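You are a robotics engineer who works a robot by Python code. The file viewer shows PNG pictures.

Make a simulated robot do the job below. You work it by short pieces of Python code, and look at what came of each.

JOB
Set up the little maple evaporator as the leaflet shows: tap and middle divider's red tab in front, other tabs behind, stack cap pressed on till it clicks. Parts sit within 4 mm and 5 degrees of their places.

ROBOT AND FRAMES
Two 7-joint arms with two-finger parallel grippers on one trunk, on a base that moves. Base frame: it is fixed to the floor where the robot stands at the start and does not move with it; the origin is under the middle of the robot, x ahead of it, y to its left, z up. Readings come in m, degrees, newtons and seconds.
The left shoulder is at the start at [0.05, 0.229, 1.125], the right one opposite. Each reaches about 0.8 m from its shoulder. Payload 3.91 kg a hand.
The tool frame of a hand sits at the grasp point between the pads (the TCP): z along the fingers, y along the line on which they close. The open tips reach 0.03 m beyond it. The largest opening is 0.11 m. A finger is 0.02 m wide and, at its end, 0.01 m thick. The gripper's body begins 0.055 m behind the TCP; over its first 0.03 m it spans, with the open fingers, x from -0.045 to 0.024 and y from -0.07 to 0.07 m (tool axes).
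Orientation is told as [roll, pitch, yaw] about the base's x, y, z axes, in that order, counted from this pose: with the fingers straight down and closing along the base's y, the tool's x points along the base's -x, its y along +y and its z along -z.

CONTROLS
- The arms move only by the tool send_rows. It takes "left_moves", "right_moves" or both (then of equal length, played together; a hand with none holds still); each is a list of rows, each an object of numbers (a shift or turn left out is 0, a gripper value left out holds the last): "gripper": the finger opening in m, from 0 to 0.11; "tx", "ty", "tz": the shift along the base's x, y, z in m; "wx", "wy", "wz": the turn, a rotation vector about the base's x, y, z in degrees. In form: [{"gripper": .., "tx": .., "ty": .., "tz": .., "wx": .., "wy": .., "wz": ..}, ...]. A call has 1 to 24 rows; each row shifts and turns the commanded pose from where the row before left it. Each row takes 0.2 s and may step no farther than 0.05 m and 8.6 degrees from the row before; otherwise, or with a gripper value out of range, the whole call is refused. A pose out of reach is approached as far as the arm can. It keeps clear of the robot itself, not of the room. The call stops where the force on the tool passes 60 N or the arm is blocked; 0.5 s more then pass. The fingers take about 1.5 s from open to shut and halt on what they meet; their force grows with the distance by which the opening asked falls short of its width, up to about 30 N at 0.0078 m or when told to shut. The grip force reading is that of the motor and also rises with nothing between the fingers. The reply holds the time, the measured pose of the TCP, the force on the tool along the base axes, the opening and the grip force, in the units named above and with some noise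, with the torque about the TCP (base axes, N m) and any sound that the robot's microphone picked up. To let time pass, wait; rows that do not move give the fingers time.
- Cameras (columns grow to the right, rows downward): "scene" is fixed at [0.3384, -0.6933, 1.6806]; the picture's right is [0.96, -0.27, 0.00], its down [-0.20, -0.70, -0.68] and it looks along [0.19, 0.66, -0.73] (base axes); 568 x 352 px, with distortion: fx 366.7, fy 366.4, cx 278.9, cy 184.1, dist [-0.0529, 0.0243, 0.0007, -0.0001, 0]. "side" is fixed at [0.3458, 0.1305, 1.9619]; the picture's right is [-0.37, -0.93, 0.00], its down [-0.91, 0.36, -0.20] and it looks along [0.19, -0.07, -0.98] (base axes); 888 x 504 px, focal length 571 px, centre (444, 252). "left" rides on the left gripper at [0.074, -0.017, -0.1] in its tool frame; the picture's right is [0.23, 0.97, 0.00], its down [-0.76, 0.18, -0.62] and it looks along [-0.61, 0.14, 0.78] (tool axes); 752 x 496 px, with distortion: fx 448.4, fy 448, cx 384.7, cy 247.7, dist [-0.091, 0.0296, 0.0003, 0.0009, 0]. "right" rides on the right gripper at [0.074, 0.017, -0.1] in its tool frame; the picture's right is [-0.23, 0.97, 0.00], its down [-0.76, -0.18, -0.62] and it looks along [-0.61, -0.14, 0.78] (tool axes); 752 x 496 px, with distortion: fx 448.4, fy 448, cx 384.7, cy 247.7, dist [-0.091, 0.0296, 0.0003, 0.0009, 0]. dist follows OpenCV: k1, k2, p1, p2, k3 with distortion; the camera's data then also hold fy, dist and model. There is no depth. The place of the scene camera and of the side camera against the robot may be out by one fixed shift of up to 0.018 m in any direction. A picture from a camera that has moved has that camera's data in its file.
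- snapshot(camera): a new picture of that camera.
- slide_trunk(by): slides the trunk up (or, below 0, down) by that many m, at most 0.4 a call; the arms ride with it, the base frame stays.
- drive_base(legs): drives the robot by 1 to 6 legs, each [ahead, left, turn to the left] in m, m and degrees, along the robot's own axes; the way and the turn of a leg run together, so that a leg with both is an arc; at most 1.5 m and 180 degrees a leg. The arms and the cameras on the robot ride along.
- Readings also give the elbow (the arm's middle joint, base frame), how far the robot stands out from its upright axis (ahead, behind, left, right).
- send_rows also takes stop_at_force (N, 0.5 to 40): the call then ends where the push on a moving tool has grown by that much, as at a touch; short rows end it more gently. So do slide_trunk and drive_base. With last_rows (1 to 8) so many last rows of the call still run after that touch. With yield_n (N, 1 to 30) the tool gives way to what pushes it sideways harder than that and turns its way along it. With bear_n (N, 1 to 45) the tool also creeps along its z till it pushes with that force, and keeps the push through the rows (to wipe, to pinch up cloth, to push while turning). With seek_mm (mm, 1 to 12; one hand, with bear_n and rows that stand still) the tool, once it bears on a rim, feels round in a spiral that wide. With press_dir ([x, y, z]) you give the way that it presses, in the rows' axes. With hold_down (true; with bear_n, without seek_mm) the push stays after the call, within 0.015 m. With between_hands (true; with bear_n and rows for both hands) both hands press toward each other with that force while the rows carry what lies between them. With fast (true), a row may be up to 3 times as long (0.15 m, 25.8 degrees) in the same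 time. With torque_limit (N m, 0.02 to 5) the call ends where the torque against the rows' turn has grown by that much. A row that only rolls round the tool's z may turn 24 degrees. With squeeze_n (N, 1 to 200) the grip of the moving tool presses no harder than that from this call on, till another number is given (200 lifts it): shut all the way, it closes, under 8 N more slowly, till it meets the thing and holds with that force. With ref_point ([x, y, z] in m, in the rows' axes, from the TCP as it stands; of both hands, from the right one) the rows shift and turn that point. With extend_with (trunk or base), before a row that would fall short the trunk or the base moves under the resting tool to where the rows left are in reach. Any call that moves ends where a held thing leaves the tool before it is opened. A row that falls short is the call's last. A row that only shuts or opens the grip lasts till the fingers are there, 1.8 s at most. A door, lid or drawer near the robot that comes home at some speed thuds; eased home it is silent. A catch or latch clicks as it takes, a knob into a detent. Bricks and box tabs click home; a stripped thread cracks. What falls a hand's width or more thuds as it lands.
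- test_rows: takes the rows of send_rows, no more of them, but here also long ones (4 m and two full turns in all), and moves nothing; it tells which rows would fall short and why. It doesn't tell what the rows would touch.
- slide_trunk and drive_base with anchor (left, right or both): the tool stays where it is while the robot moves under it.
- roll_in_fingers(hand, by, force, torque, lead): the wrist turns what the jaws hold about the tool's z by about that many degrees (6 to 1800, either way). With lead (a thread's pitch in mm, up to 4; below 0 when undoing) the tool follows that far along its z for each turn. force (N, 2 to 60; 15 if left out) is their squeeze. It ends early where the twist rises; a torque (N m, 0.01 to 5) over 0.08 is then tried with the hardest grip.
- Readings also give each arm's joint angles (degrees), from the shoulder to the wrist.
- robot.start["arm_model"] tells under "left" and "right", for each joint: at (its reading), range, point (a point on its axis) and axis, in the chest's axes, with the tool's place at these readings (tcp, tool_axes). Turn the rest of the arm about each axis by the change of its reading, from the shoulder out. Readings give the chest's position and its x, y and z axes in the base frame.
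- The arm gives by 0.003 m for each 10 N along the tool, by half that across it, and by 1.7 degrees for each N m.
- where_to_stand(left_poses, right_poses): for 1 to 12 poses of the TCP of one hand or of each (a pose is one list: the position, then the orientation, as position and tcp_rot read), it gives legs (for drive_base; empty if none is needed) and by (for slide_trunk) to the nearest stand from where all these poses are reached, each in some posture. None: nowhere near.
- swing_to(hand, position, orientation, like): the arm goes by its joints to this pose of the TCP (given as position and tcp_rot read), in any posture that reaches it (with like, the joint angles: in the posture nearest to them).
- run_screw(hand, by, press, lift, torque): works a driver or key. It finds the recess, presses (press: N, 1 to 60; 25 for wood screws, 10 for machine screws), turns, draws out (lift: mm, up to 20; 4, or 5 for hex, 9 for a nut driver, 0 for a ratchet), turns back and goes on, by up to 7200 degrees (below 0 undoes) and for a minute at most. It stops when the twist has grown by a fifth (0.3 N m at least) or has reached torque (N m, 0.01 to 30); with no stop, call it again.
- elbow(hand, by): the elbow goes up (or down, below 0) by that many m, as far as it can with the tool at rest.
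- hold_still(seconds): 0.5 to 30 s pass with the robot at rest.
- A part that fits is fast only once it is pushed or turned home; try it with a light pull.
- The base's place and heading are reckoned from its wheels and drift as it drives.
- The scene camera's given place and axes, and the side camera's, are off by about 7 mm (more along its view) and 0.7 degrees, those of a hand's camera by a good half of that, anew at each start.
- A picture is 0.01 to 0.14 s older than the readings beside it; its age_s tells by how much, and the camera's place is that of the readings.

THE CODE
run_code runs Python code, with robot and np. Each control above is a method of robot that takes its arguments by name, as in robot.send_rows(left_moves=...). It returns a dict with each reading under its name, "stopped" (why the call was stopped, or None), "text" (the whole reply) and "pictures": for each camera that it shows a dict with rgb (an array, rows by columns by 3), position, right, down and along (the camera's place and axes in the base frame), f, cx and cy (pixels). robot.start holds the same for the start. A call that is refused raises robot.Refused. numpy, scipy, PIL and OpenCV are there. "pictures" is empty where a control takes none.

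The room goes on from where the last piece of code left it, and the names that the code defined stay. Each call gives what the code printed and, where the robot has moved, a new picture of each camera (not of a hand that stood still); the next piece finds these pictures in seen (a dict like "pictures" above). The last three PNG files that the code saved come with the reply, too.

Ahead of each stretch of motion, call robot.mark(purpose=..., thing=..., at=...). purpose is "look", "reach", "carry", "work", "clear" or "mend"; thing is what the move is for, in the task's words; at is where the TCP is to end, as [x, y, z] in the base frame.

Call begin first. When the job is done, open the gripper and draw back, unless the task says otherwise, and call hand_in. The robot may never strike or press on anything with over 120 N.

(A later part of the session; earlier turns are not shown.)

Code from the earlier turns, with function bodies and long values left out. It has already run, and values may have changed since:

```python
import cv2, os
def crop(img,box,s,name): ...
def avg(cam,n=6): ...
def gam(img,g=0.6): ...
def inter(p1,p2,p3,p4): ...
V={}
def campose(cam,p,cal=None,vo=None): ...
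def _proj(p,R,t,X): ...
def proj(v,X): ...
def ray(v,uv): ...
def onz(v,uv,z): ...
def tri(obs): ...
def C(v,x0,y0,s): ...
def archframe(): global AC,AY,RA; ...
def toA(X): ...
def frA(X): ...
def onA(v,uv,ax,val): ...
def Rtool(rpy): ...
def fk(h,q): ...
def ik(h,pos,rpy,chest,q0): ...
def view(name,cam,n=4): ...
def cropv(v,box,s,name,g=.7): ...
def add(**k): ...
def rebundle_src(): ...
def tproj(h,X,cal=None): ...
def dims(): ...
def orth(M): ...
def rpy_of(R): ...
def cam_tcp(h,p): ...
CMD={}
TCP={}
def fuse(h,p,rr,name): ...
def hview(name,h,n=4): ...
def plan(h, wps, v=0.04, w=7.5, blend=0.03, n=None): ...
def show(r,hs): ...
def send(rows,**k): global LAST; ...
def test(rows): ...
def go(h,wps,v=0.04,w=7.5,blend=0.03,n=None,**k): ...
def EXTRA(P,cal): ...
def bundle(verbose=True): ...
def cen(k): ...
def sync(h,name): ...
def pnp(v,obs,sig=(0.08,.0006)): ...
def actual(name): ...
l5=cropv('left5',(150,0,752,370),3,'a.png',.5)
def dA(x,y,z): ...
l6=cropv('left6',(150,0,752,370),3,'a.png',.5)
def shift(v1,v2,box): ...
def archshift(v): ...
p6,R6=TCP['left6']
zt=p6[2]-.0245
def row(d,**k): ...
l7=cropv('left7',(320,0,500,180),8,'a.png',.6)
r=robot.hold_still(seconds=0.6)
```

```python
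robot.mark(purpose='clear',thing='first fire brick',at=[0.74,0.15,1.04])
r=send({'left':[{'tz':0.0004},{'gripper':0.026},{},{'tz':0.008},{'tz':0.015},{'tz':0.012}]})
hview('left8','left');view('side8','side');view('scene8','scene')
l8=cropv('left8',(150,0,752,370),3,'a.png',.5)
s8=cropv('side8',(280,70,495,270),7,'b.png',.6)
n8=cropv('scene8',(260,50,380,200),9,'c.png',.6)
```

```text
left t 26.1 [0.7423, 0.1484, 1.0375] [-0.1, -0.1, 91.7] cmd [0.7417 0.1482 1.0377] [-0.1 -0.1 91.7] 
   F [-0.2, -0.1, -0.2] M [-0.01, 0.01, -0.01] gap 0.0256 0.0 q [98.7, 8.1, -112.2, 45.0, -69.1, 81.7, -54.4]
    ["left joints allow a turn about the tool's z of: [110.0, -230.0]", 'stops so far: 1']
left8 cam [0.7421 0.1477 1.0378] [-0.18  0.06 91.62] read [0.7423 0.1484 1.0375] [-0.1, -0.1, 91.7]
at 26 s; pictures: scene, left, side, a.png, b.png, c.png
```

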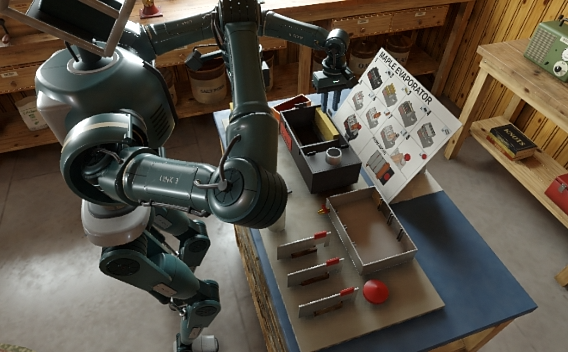

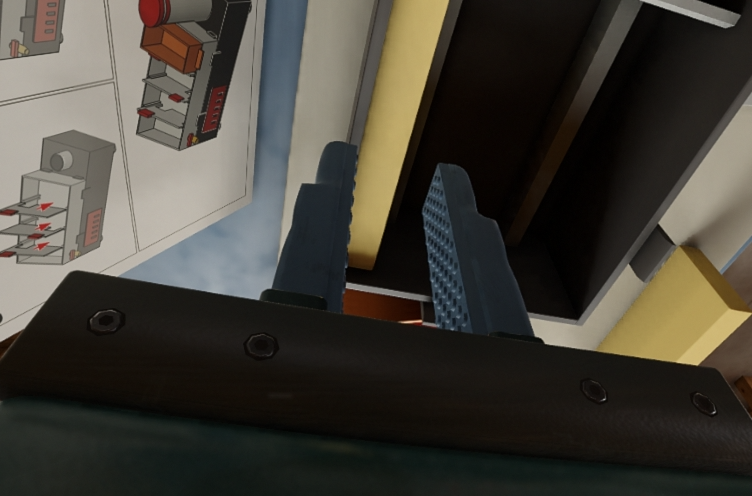

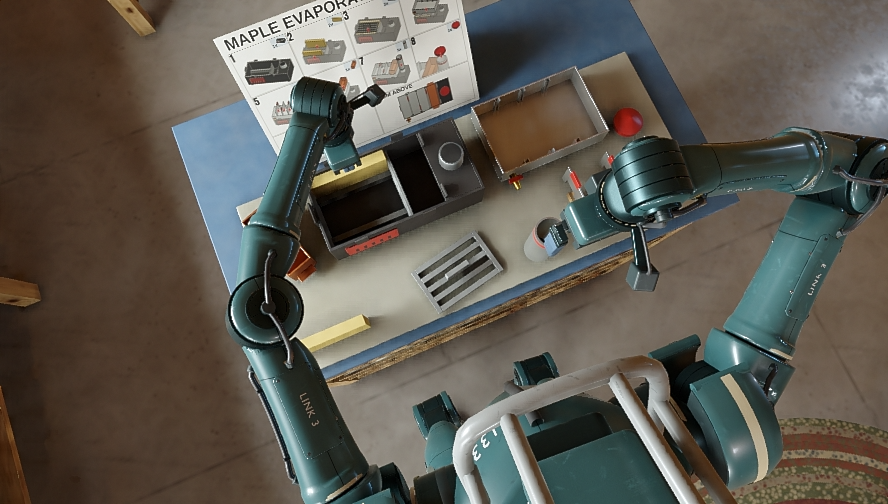

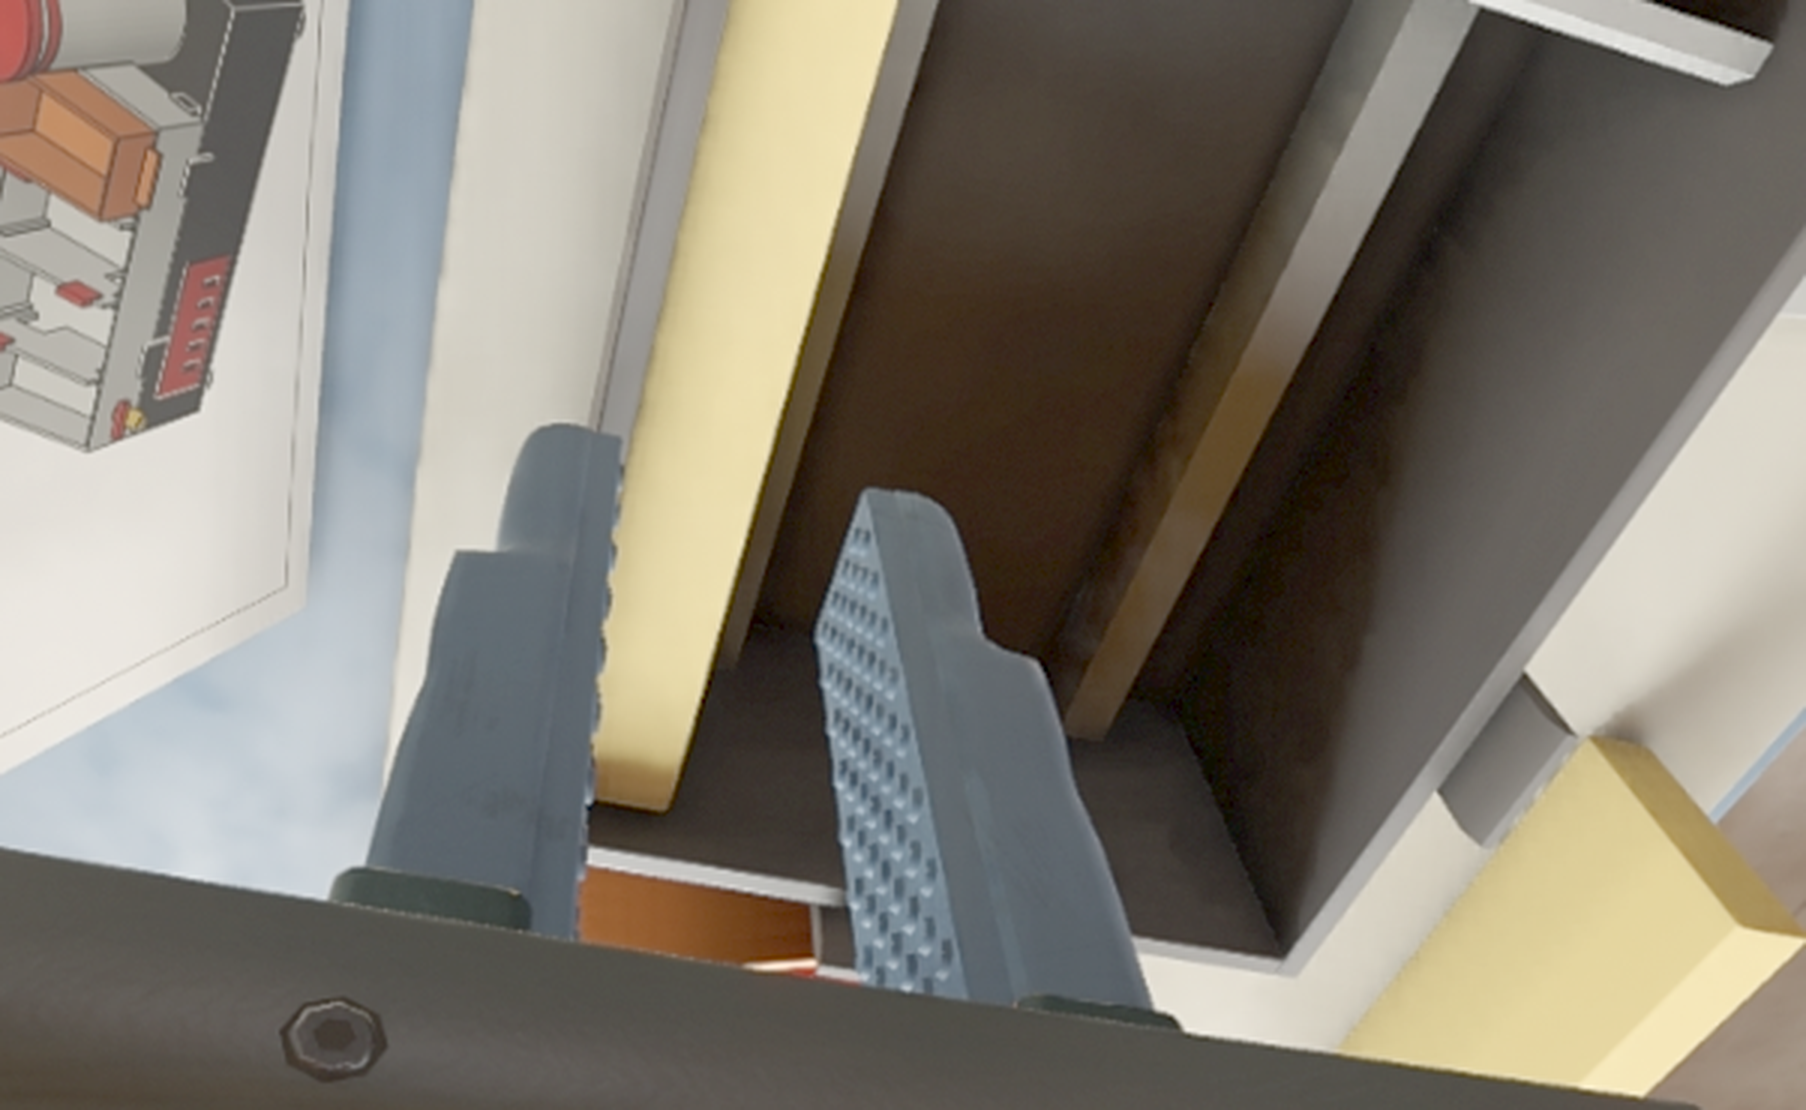

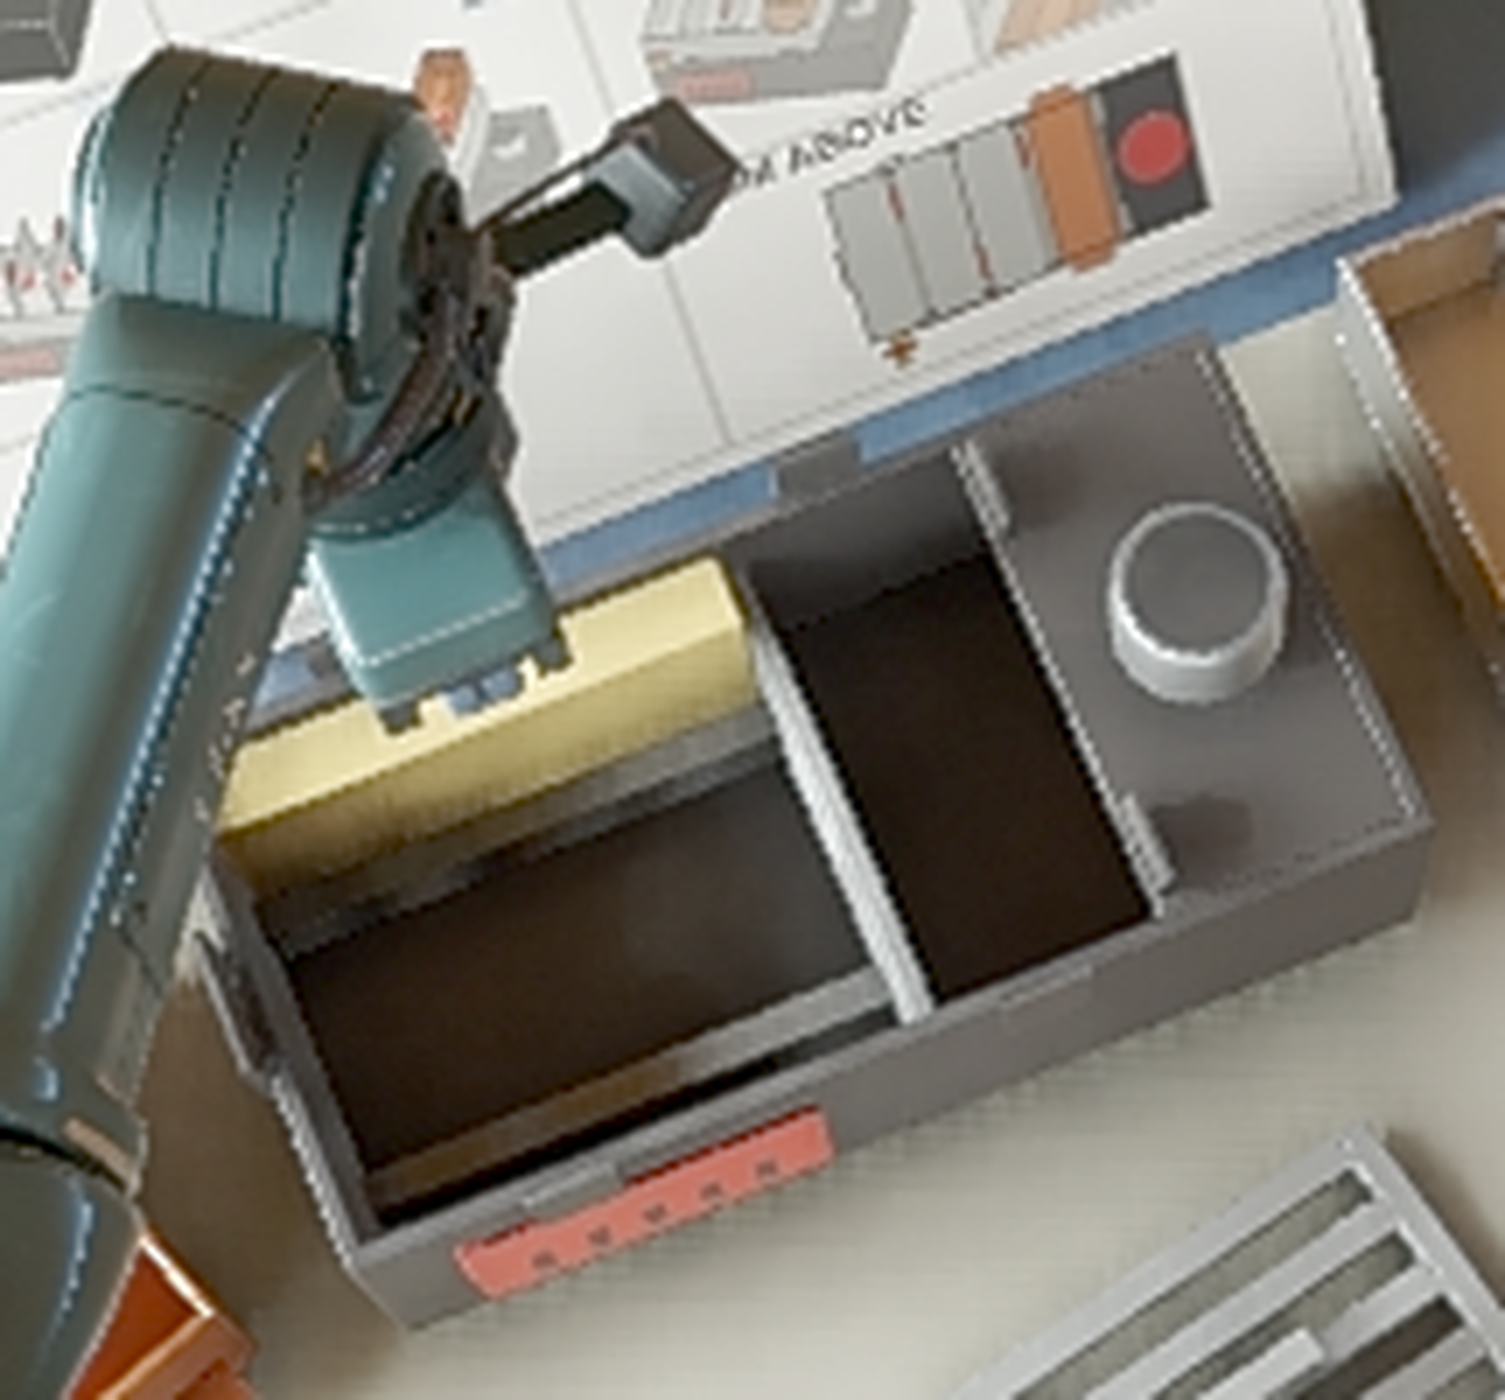

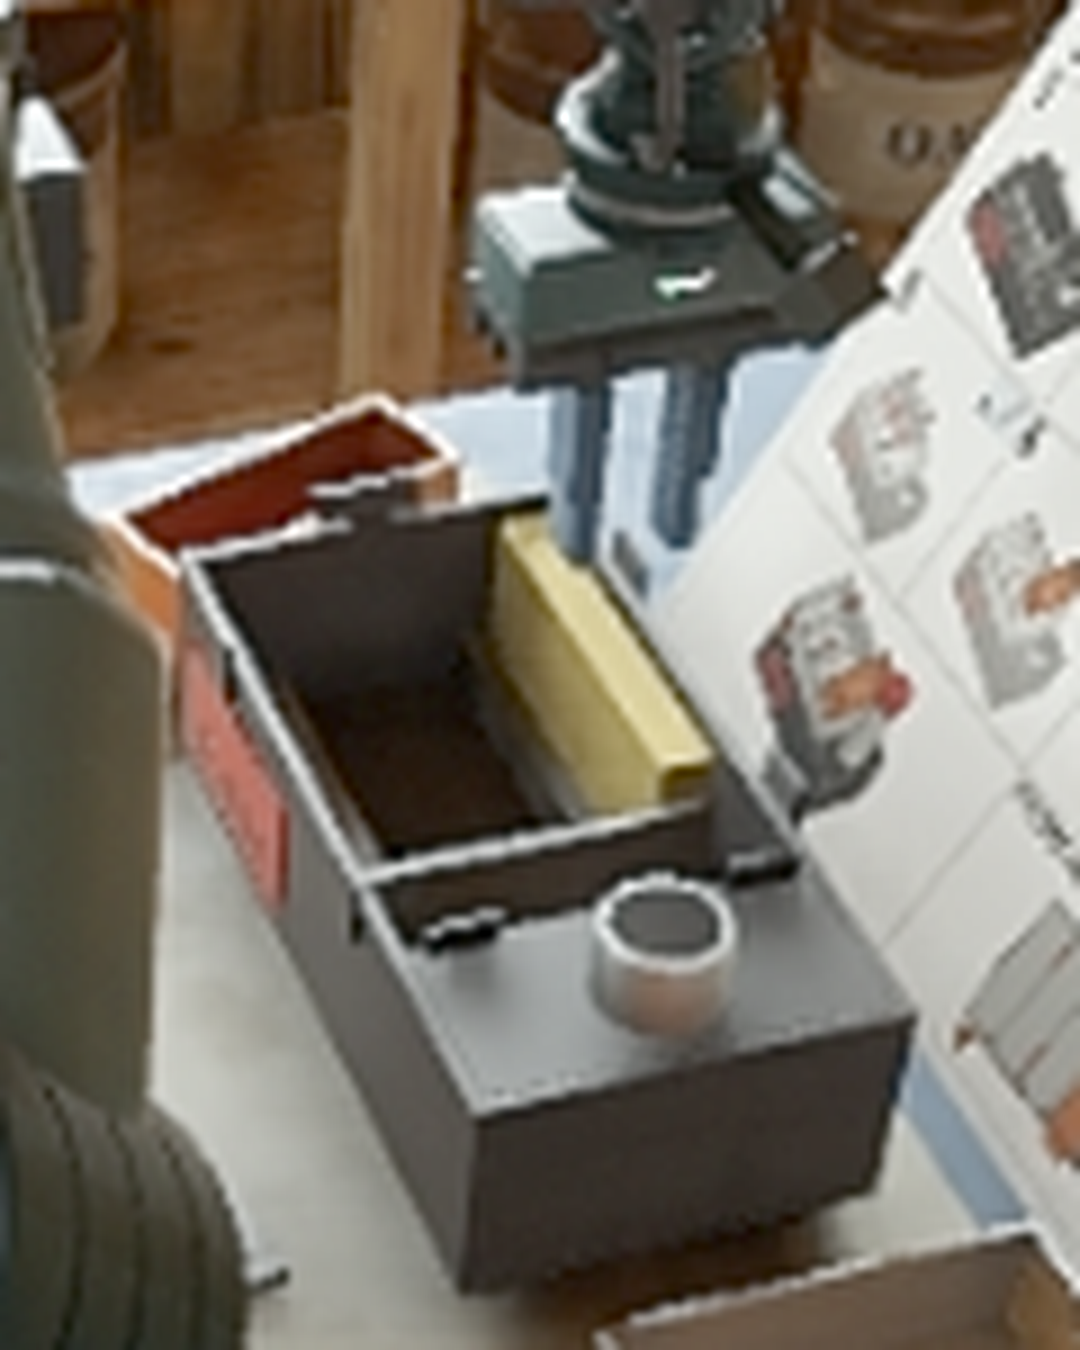

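```python
print('FR',toA(tri([s8(741,620),n8(664,771)])),'FL',toA(tri([l8(670,812),n8(499,520)])))
c1=cen('b1');g1=np.array([c1[0]+0.0075*np.sin(np.radians(1.8)),c1[1]-0.0075,0.965]);print(g1)
sync('left','left8')
robot.mark(purpose='reach',thing='second fire brick',at=g1.tolist())
r=go('left',[([0.62,0.215,1.05],[0,0,91.7],0.032),(g1+[0,0,0.05],[0,0,91.7],0.036),(g1,None,0.032)],v=0.035,blend=0.025)
hview('left9','left');view('side9','side')
l9=cropv('left9',(0,0,600,340),3,'a.png',.8)
```

```text
FR [ 0.0513 -0.0061  0.9612] FL [0.0491 0.1418 0.9638]
[0.4751 0.2864 0.965 ]
sync [0.7422 0.1481 1.0376] [-0.14 -0.02 91.66]
left t 29.2 [0.476, 0.2857, 0.9649] [0.0, 0.0, 91.7] cmd [0.4751 0.2864 0.965 ] [ 0.   0.  91.7] 
   F [0.0, 0.6, -1.0] M [0.0, 0.0, 0.01] gap 0.0316 0.0 q [107.6, 60.0, -124.9, 127.3, -94.9, 69.3, -22.6]
    ["left joints allow a turn about the tool's z of: [150.0, -190.0]", 'stops so far: 1']
left9 cam [0.4758 0.286  0.9666] [ 0.01  0.02 91.75] read [0.476  0.2857 0.9649] [0.0, 0.0, 91.7]
at 29 s; pictures: scene, left, side, a.png
```

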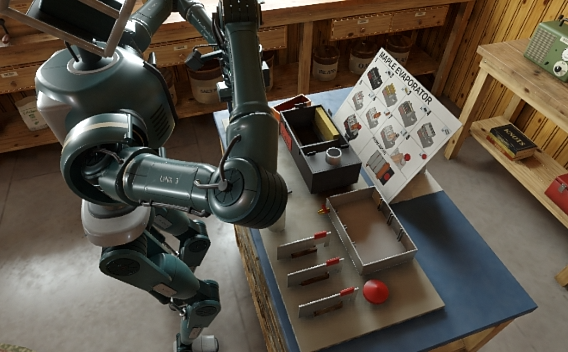

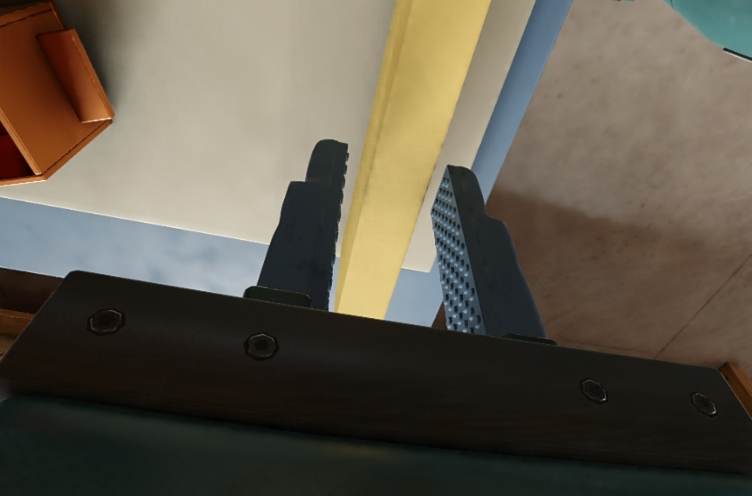

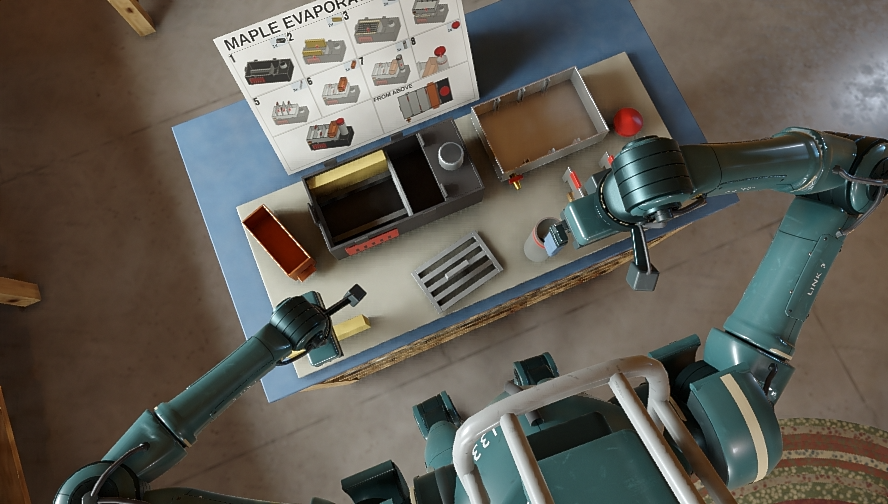

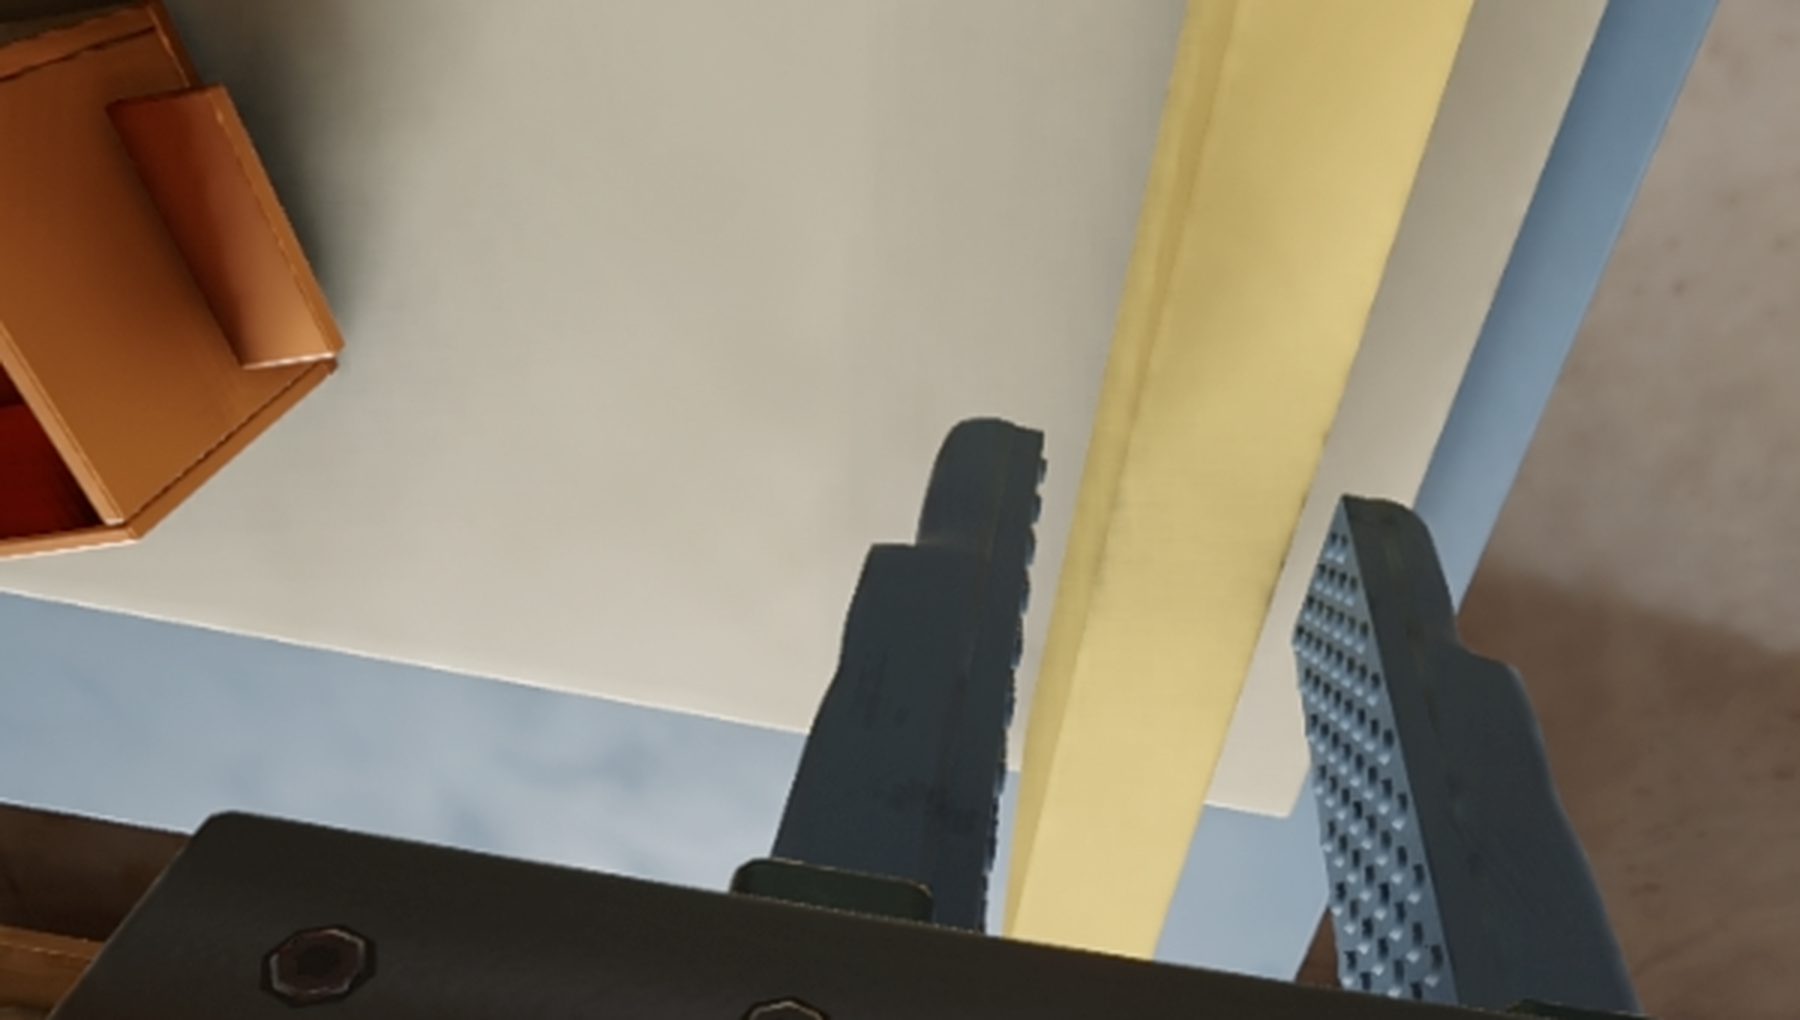

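```python
pnp('left9',[('hFL',l9(138,540)),('matFL',l9(1288,819))]);p9,R9=actual('left9');print(p9,R9.T@(c1-p9))
r=send({'left':[{'tx':-0.001,'tz':-0.0006,'gripper':0.028},{'gripper':0.0}]})
hview('left10','left')
robot.mark(purpose='carry',thing='second fire brick',at=frA([-0.059,0.062,1.003]).tolist())
if 0.018<r['left_finger_gap']<0.021:
    c=CMD['left'][0]
    r=go('left',[(c+[0.002,-0.002,0.135],None,None),(frA([-0.056,0.0612,1.10]),[0,0,91.6],None),(frA([-0.056,0.0612,1.074]),None,None)],v=0.028)
hview('left11','left');view('side11','side');view('scene11','scene')
l11=cropv('left11',(100,0,700,350),3,'a.png',.5)
s11=cropv('side11',(280,110,495,290),7,'b.png',.6)
n11=cropv('scene11',(260,50,380,200),8,'c.png',.6)
```

```text
pnp [-0.02  0.   -0.05] [ 0.5 -1.1  0.6] [-0.5 -0.5  0.6  0.4]
[0.4765 0.2847 0.9663] [-0.0093  0.0013  0.0259]
left t 29.9 [0.4751, 0.2859, 0.9645] [-0.1, 0.0, 91.6] cmd [0.4741 0.2864 0.9644] [ 0.   0.  91.7] 
   F [-0.2, 0.2, 2.1] M [0.03, -0.04, 0.0] gap 0.0197 29.3 q [107.4, 60.1, -125.0, 127.5, -95.3, 69.2, -22.4]
    ["left joints allow a turn about the tool's z of: [150.0, -190.0]", 'stops so far: 1']
left10 cam [0.4748 0.2866 0.9656] [-0.03  0.07 91.65] read [0.4751 0.2859 0.9645] [-0.1, 0.0, 91.6]
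left t 33.6 [0.626, 0.1438, 1.0738] [0.0, 0.1, 91.6] cmd [0.6273 0.1443 1.074 ] [ 0.   0.  91.6] 
   F [-0.5, -0.3, -3.8] M [-0.06, -0.02, 0.01] gap 0.0197 30.2 q [109.1, 24.7, -110.0, 87.4, -71.9, 79.5, -30.3]
    ["left joints allow a turn about the tool's z of: [140.0, -220.0]", 'stops so far: 1']
left11 cam [0.6263 0.1439 1.0749] [-0.05  0.07 91.63] read [0.626  0.1438 1.0738] [0.0, 0.1, 91.6]
at 34 s; pictures: scene, left, side, a.png, b.png, c.png
```

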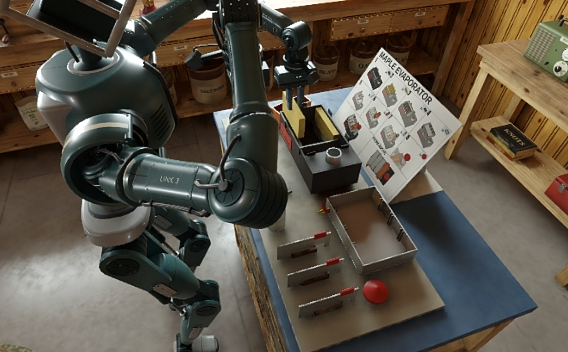

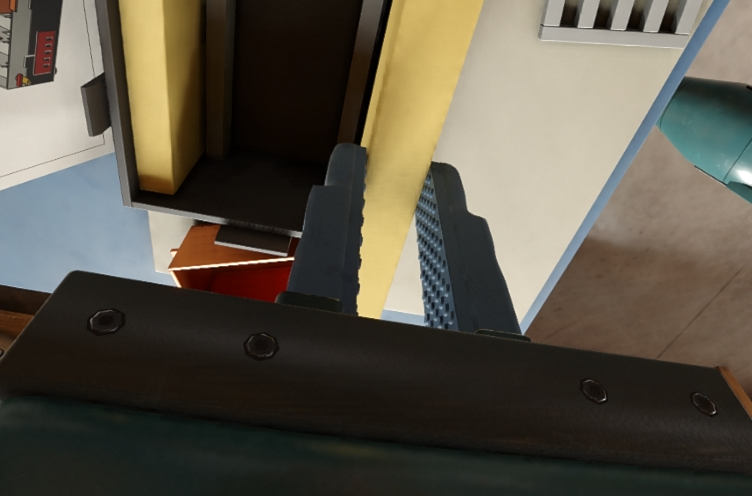

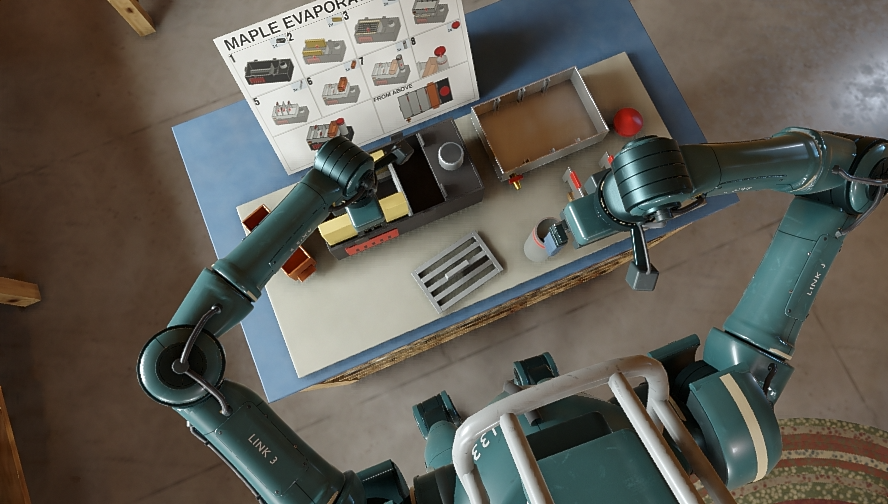

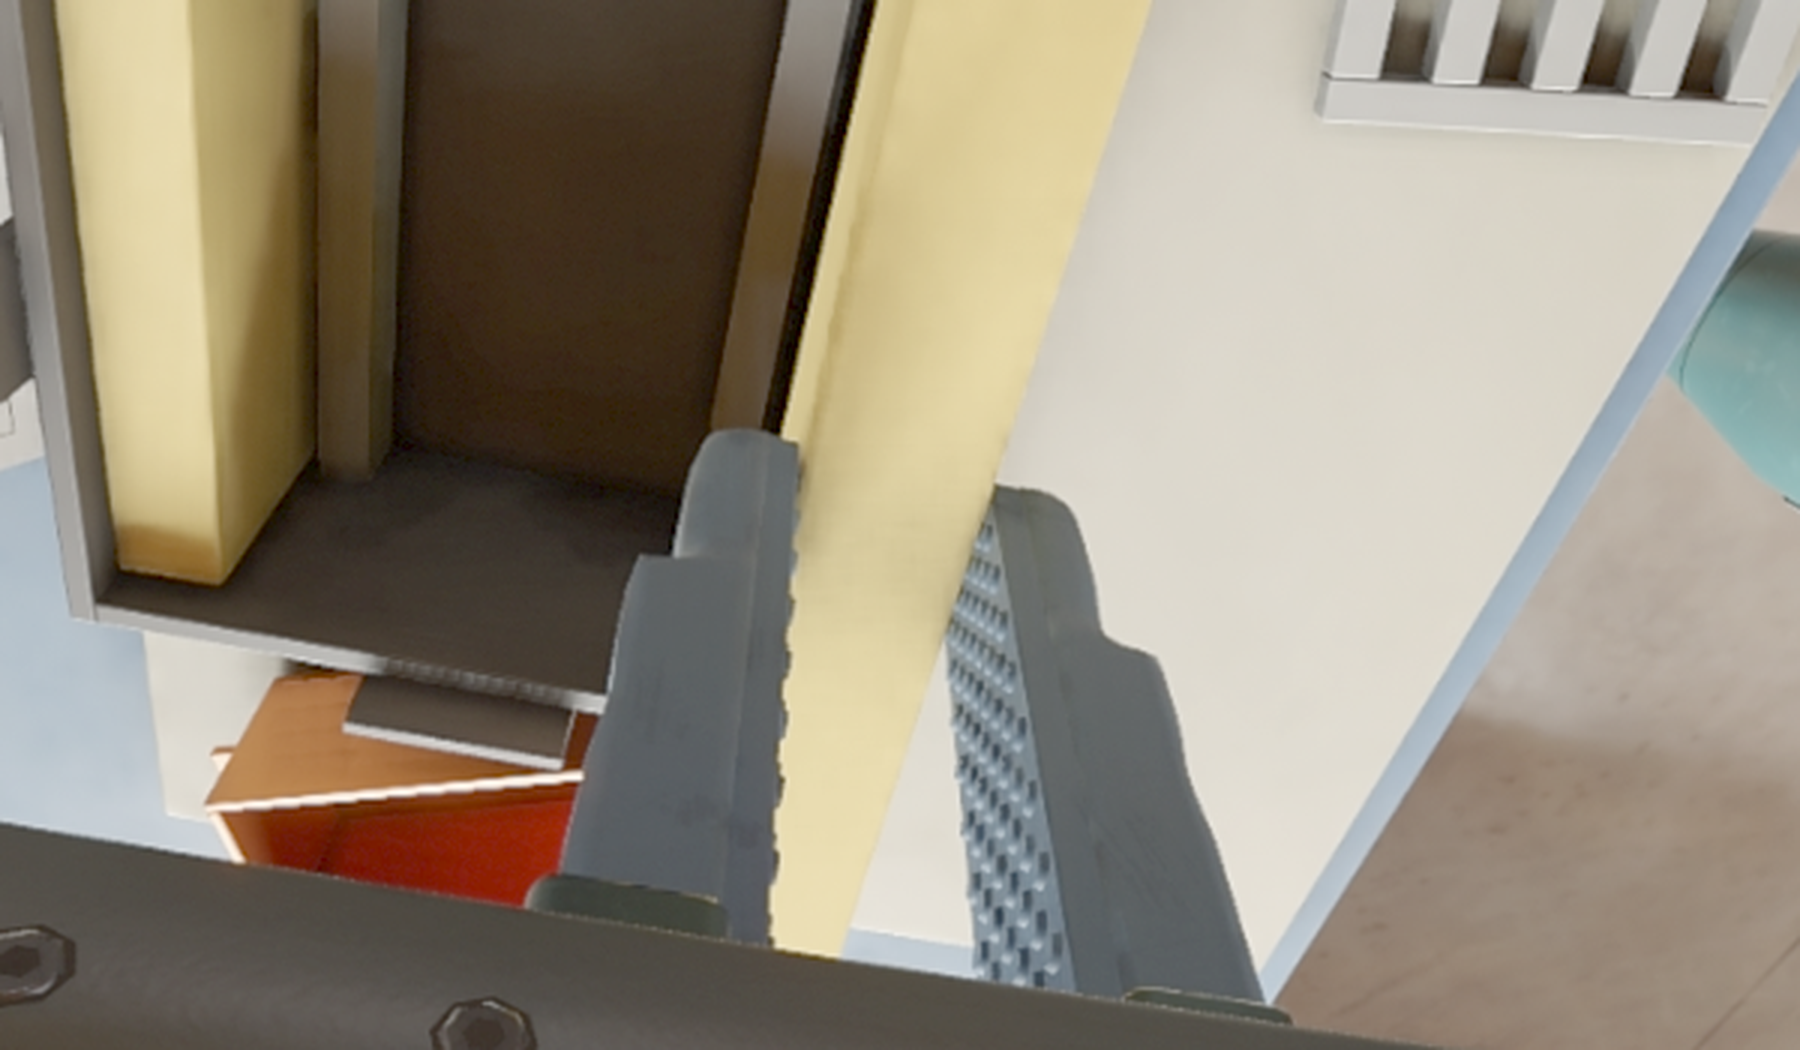

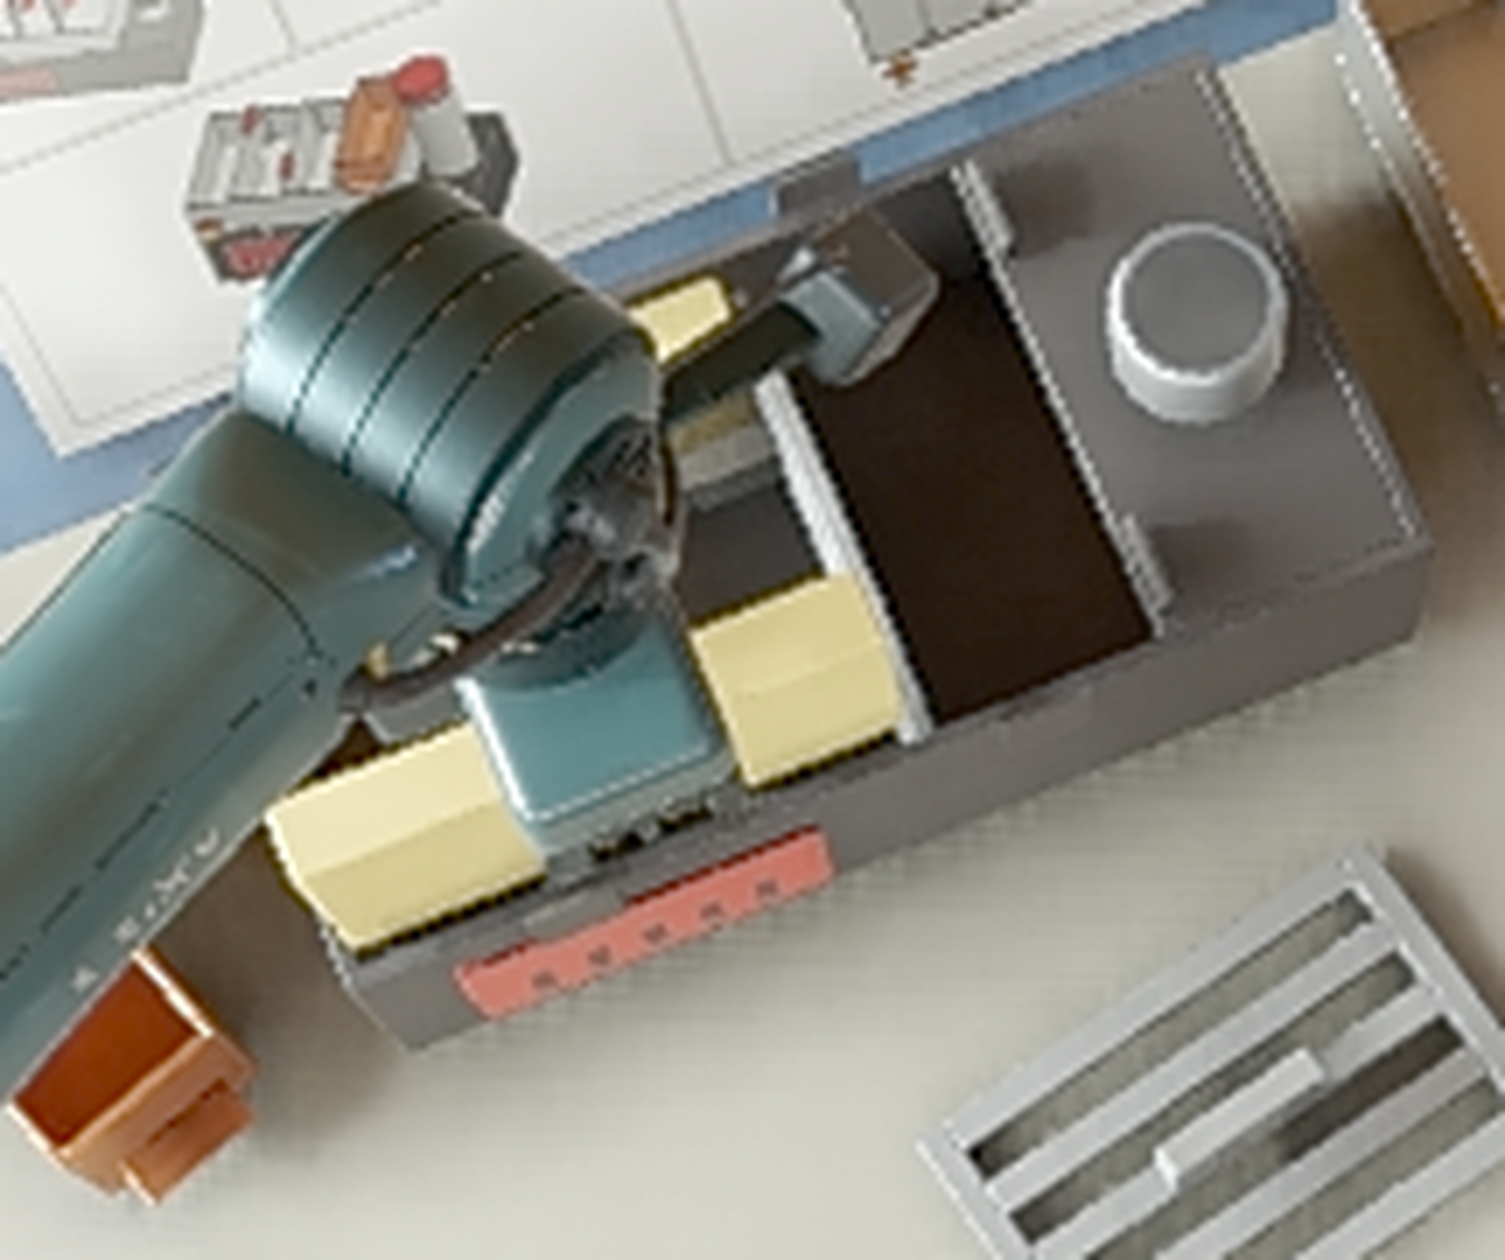

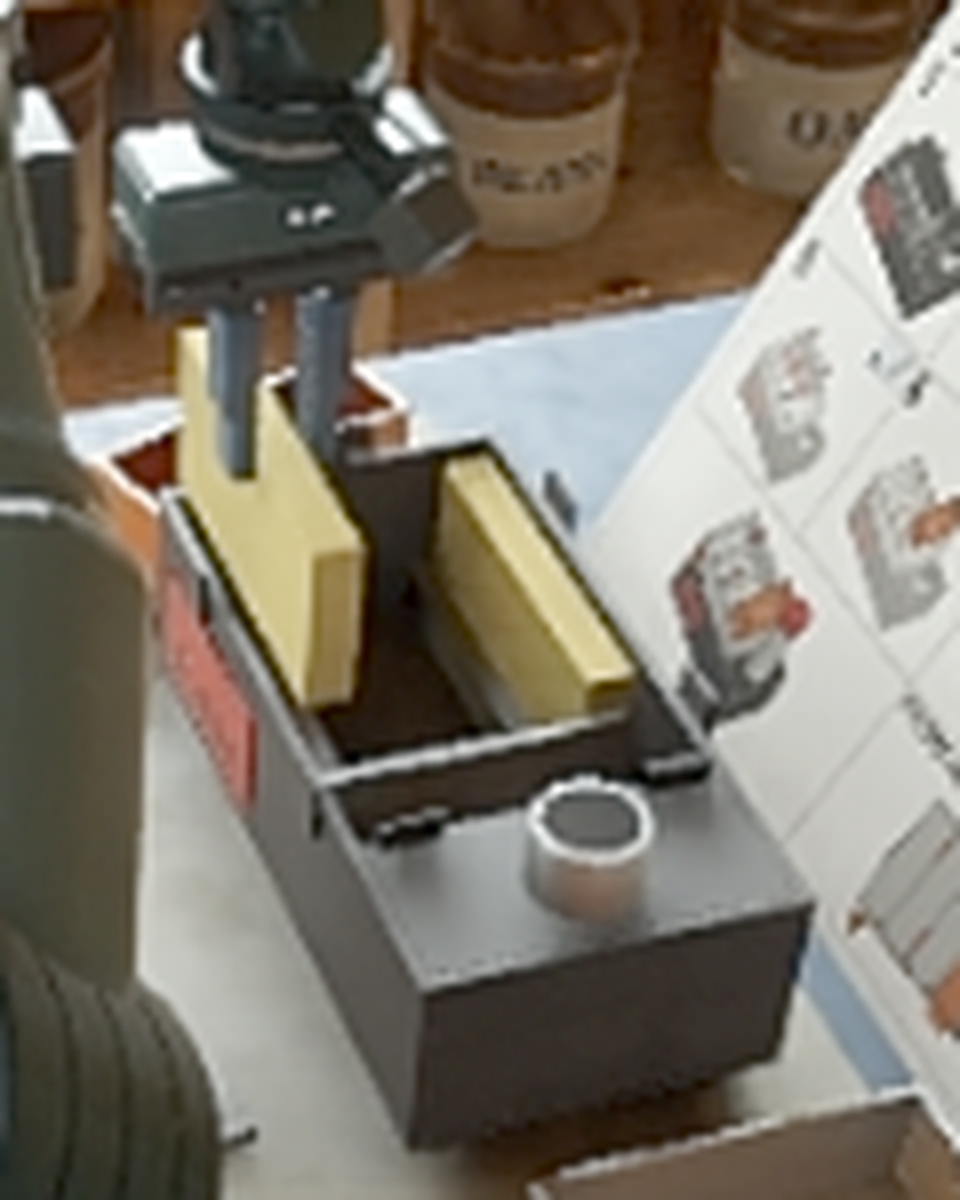

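```python
add(aBL=l11(71,618),gBL=l11(1324,121),gFL=l11(1752,146),hBR=l11(205,805),matBL=l11(166,815),rBfL=l11(369,479),aFL=l8(1294,978),aiFL=l8(1286,960),hFL=l9(138,540),matFL=l9(1288,819),
    k1FL=[l11(220,586),l8(670,812),n8(499,520)],b1BR=l8(1737,927))
bundle(['a','r','g','k']);archframe()
p11,R11=actual('left11');print('tcp A',toA(p11),rpy_of(R11));p9,R9=actual('left9');print(p9,R9.T@(cen('b1')-p9))
zt=p11[2]-.025
for n,u,z in [('BR',(853,566),zt),('FR',(882,641),zt),('BL',(264,812),zt),('FL',(299,884),zt),('FRb',(903,724),zt-.07),('FLb',(357,952),zt-.07)]: print(n,onA(*s11(*u),2,z))
print(toA(tri([s11(882,641),n11(312,553)])),toA(tri([s11(903,724),n11(304,713)])))
print('bottom back edge',onA(*l11(878,0),2,zt-.07),onA(*l11(780,432),2,zt-.07),'top front',onA(*l11(1153,0),2,zt),onA(*l11(843,957),2,zt))
print('rail',[onA(*l11(*u),2,.911) for u in [(787,0),(851,0),(710,430),(762,428)]])
def edge_u(v,row,u0,u1):
    im=V[v][1]['rgb'].astype(float);g=(im[row-1:row+2,u0:u1,0]-im[row-1:row+2,u0:u1,2]).mean(0);d=np.abs(np.diff(g))**3;return u0+1+(d*np.arange(len(d))).sum()/d.sum()
for v in ['left3','left5','left10','left11']: print(v,edge_u(v,5,470,500),edge_u(v,80,445,475),edge_u(v,300,375,400))
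```

```text
side [ 0.24 -0.3  -0.15] [15.4  4.   7.2]
scene [-0.54  0.01  0.  ] [  0.6   8.1 -22.5]
left [0.03 0.   0.13] [-2.8  1.  -1. ]
right [-0.07  0.33 -0.37] [-1.6  0.5  2.7]
  left0 [-0.01  0.01 -0.06] [-1.7 -1.1  0.4]
  left1 [ 0.02 -0.01  0.05] [0.1 0.5 0.2]
  left11 [-0.02  0.   -0.04] [ 0.2 -0.  -0.9]
  left2 [-0.01  0.01 -0.09] [-0.1  0.3 -0.3]
  left3 [-0.01  0.01  0.05] [-0.4 -0.3 -0.2]
  left5 [ 0.02 -0.01  0.01] [0.1 0.1 0.2]
  left8 [-0.01 -0.    0.05] [-0.  -0.3  0.1]
  left9 [-0.01 -0.01 -0.03] [ 0.5 -0.6  0.3]
  right0 [ 0.01 -0.01 -0.06] [-1.4 -0.7  0. ]
  right1 [0.02 0.01 0.03] [-0.1  0.4  0.1]
aFL [0.6064 0.2323 0.97  ] [1.4, 0.4, 0.6, 0.3, 0.2, 0.2]
aBL [0.7553 0.2364 0.97  ] [0.2, 0.9, 0.3, 0.4]
aFR [ 0.6153 -0.0665  0.9699] [0.5, 0.2, 0.2, 0.2]
aBR [ 0.763  -0.0621  0.97  ] [0.3, 0.3, 0.2]
aFLb [0.6059 0.2319 0.8874] [0.2, 0.3, 0.1, 0.3]
aFRb [ 0.6147 -0.0664  0.8875] [0.3, 0.2, 0.3, 0.4, 0.3]
gFR [ 0.4761 -0.0546  0.8776] [0.5, 0.3, 2.0, 0.4, 0.2]
gBR [ 0.5693 -0.0328  0.8778] [1.1, 0.2, 0.1, 0.5, 0.2]
gBL [0.5349 0.1128 0.8782] [0.9, 0.4, 0.1, 1.6, 0.8, 0.6, 0.5, 0.4]
gFL [0.4416 0.091  0.8777] [0.3, 0.2, 0.8, 0.1, 0.1]
gh1 [0.5066 0.0055 0.903 ] [0.5, 0.4, 0.4]
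gh2 [0.5047 0.0537 0.9039] [0.2, 0.9, 0.4]
gh3 [0.5158 0.0064 0.9038] [0.3, 0.5, 0.8]
gh4 [0.4961 0.0522 0.9025] [0.3, 0.6, 0.4]
rBfR [0.7215 0.0798 0.9114] [0.4, 0.6, 0.1]
rBbR [0.7335 0.0802 0.9094] [0.7, 0.7, 0.2]
rBfL [0.7169 0.2294 0.911 ] [0.2, 0.4, 0.1, 0.3]
rBbL [0.73   0.2311 0.9074] [0.5, 0.9, 0.8]
aiFL [0.6114 0.2271 0.971 ] [0.1, 0.1, 0.4, 0.1, 0.2]
k1FL [0.73   0.2275 0.963 ] [0.2, 0.3, 0.5]
arch [0.685 0.085 0.97 ] 1.5846643774708866
tcp A [-0.057   0.0603  1.0734] [-0.0215  0.1079 91.5788]
[0.4764 0.2852 0.966 ] [-0.0091  0.0016  0.0256]
BR [-0.0468 -0.0052  1.0484]
FR [-0.0666 -0.0045  1.0484]
BL [-0.0484  0.1443  1.0484]
FL [-0.0678  0.1428  1.0484]
FRb [-0.0673 -0.0047  0.9784]
FLb [-0.0684  0.1434  0.9784]
[-0.0664 -0.0045  1.0499] [-0.0663 -0.0048  0.9758]
bottom back edge [-0.0476  0.0165  0.9784] [-0.0472  0.0807  0.9784] top front [-0.0667  0.0006  1.0484] [-0.0672  0.1224  1.0484]
rail [array([-0.0353,  0.0301,  0.911 ]), array([-0.0464,  0.0275,  0.911 ]), array([-0.0359,  0.1156,  0.911 ]), array([-0.0466,  0.1127,  0.911 ])]
left3 483.801512722266 458.9413160285928 385.58905481215277
left5 483.96857327453506 459.39663355308164 387.85769115741203
left10 482.4180659627115 457.97662569800104 385.8122974625592
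left11 482.3304673671525 457.8791453493406 385.7687707087862
at 34 s; pictures: none, as the robot has not moved
```

```python
c=CMD['left'][0].copy()
r=go('left',[(c+dA(0,-0.001,-0.006),None,None),(c+dA(-0.0002,-0.001,-0.018),None,None),(c+dA(-0.0014,-0.0007,-0.045),None,None),(c+dA(-0.0014,-0.0007,-0.0712),None,None)],v=0.006,blend=0.003,stop_at_force=3)
hview('left12','left');view('side12','side')
l12=cropv('left12',(0,0,600,350),3,'a.png',.5)
s12=cropv('side12',(300,170,440,280),9,'b.png',.6)
print(toA(TCP['left12'][0]))
```

```text
left t 37.0 [0.6261, 0.1438, 1.0025] [0.1, 0.1, 91.6] cmd [0.6259 0.1436 1.0028] [ 0.   0.  91.6] 
   F [-0.6, -0.1, -3.7] M [-0.03, 0.02, -0.08] gap 0.0197 29.8 q [102.6, 23.9, -113.9, 87.5, -76.9, 72.2, -29.0]
    ["left joints allow a turn about the tool's z of: [140.0, -210.0]", 'stops so far: 1']
left12 cam [0.6267 0.1448 1.0039] [ 0.01  0.13 91.63] read [0.6261 0.1438 1.0025] [0.1, 0.1, 91.6]
[-0.0569  0.0608  1.0032]
at 37 s; pictures: scene, left, side, a.png, b.png
```

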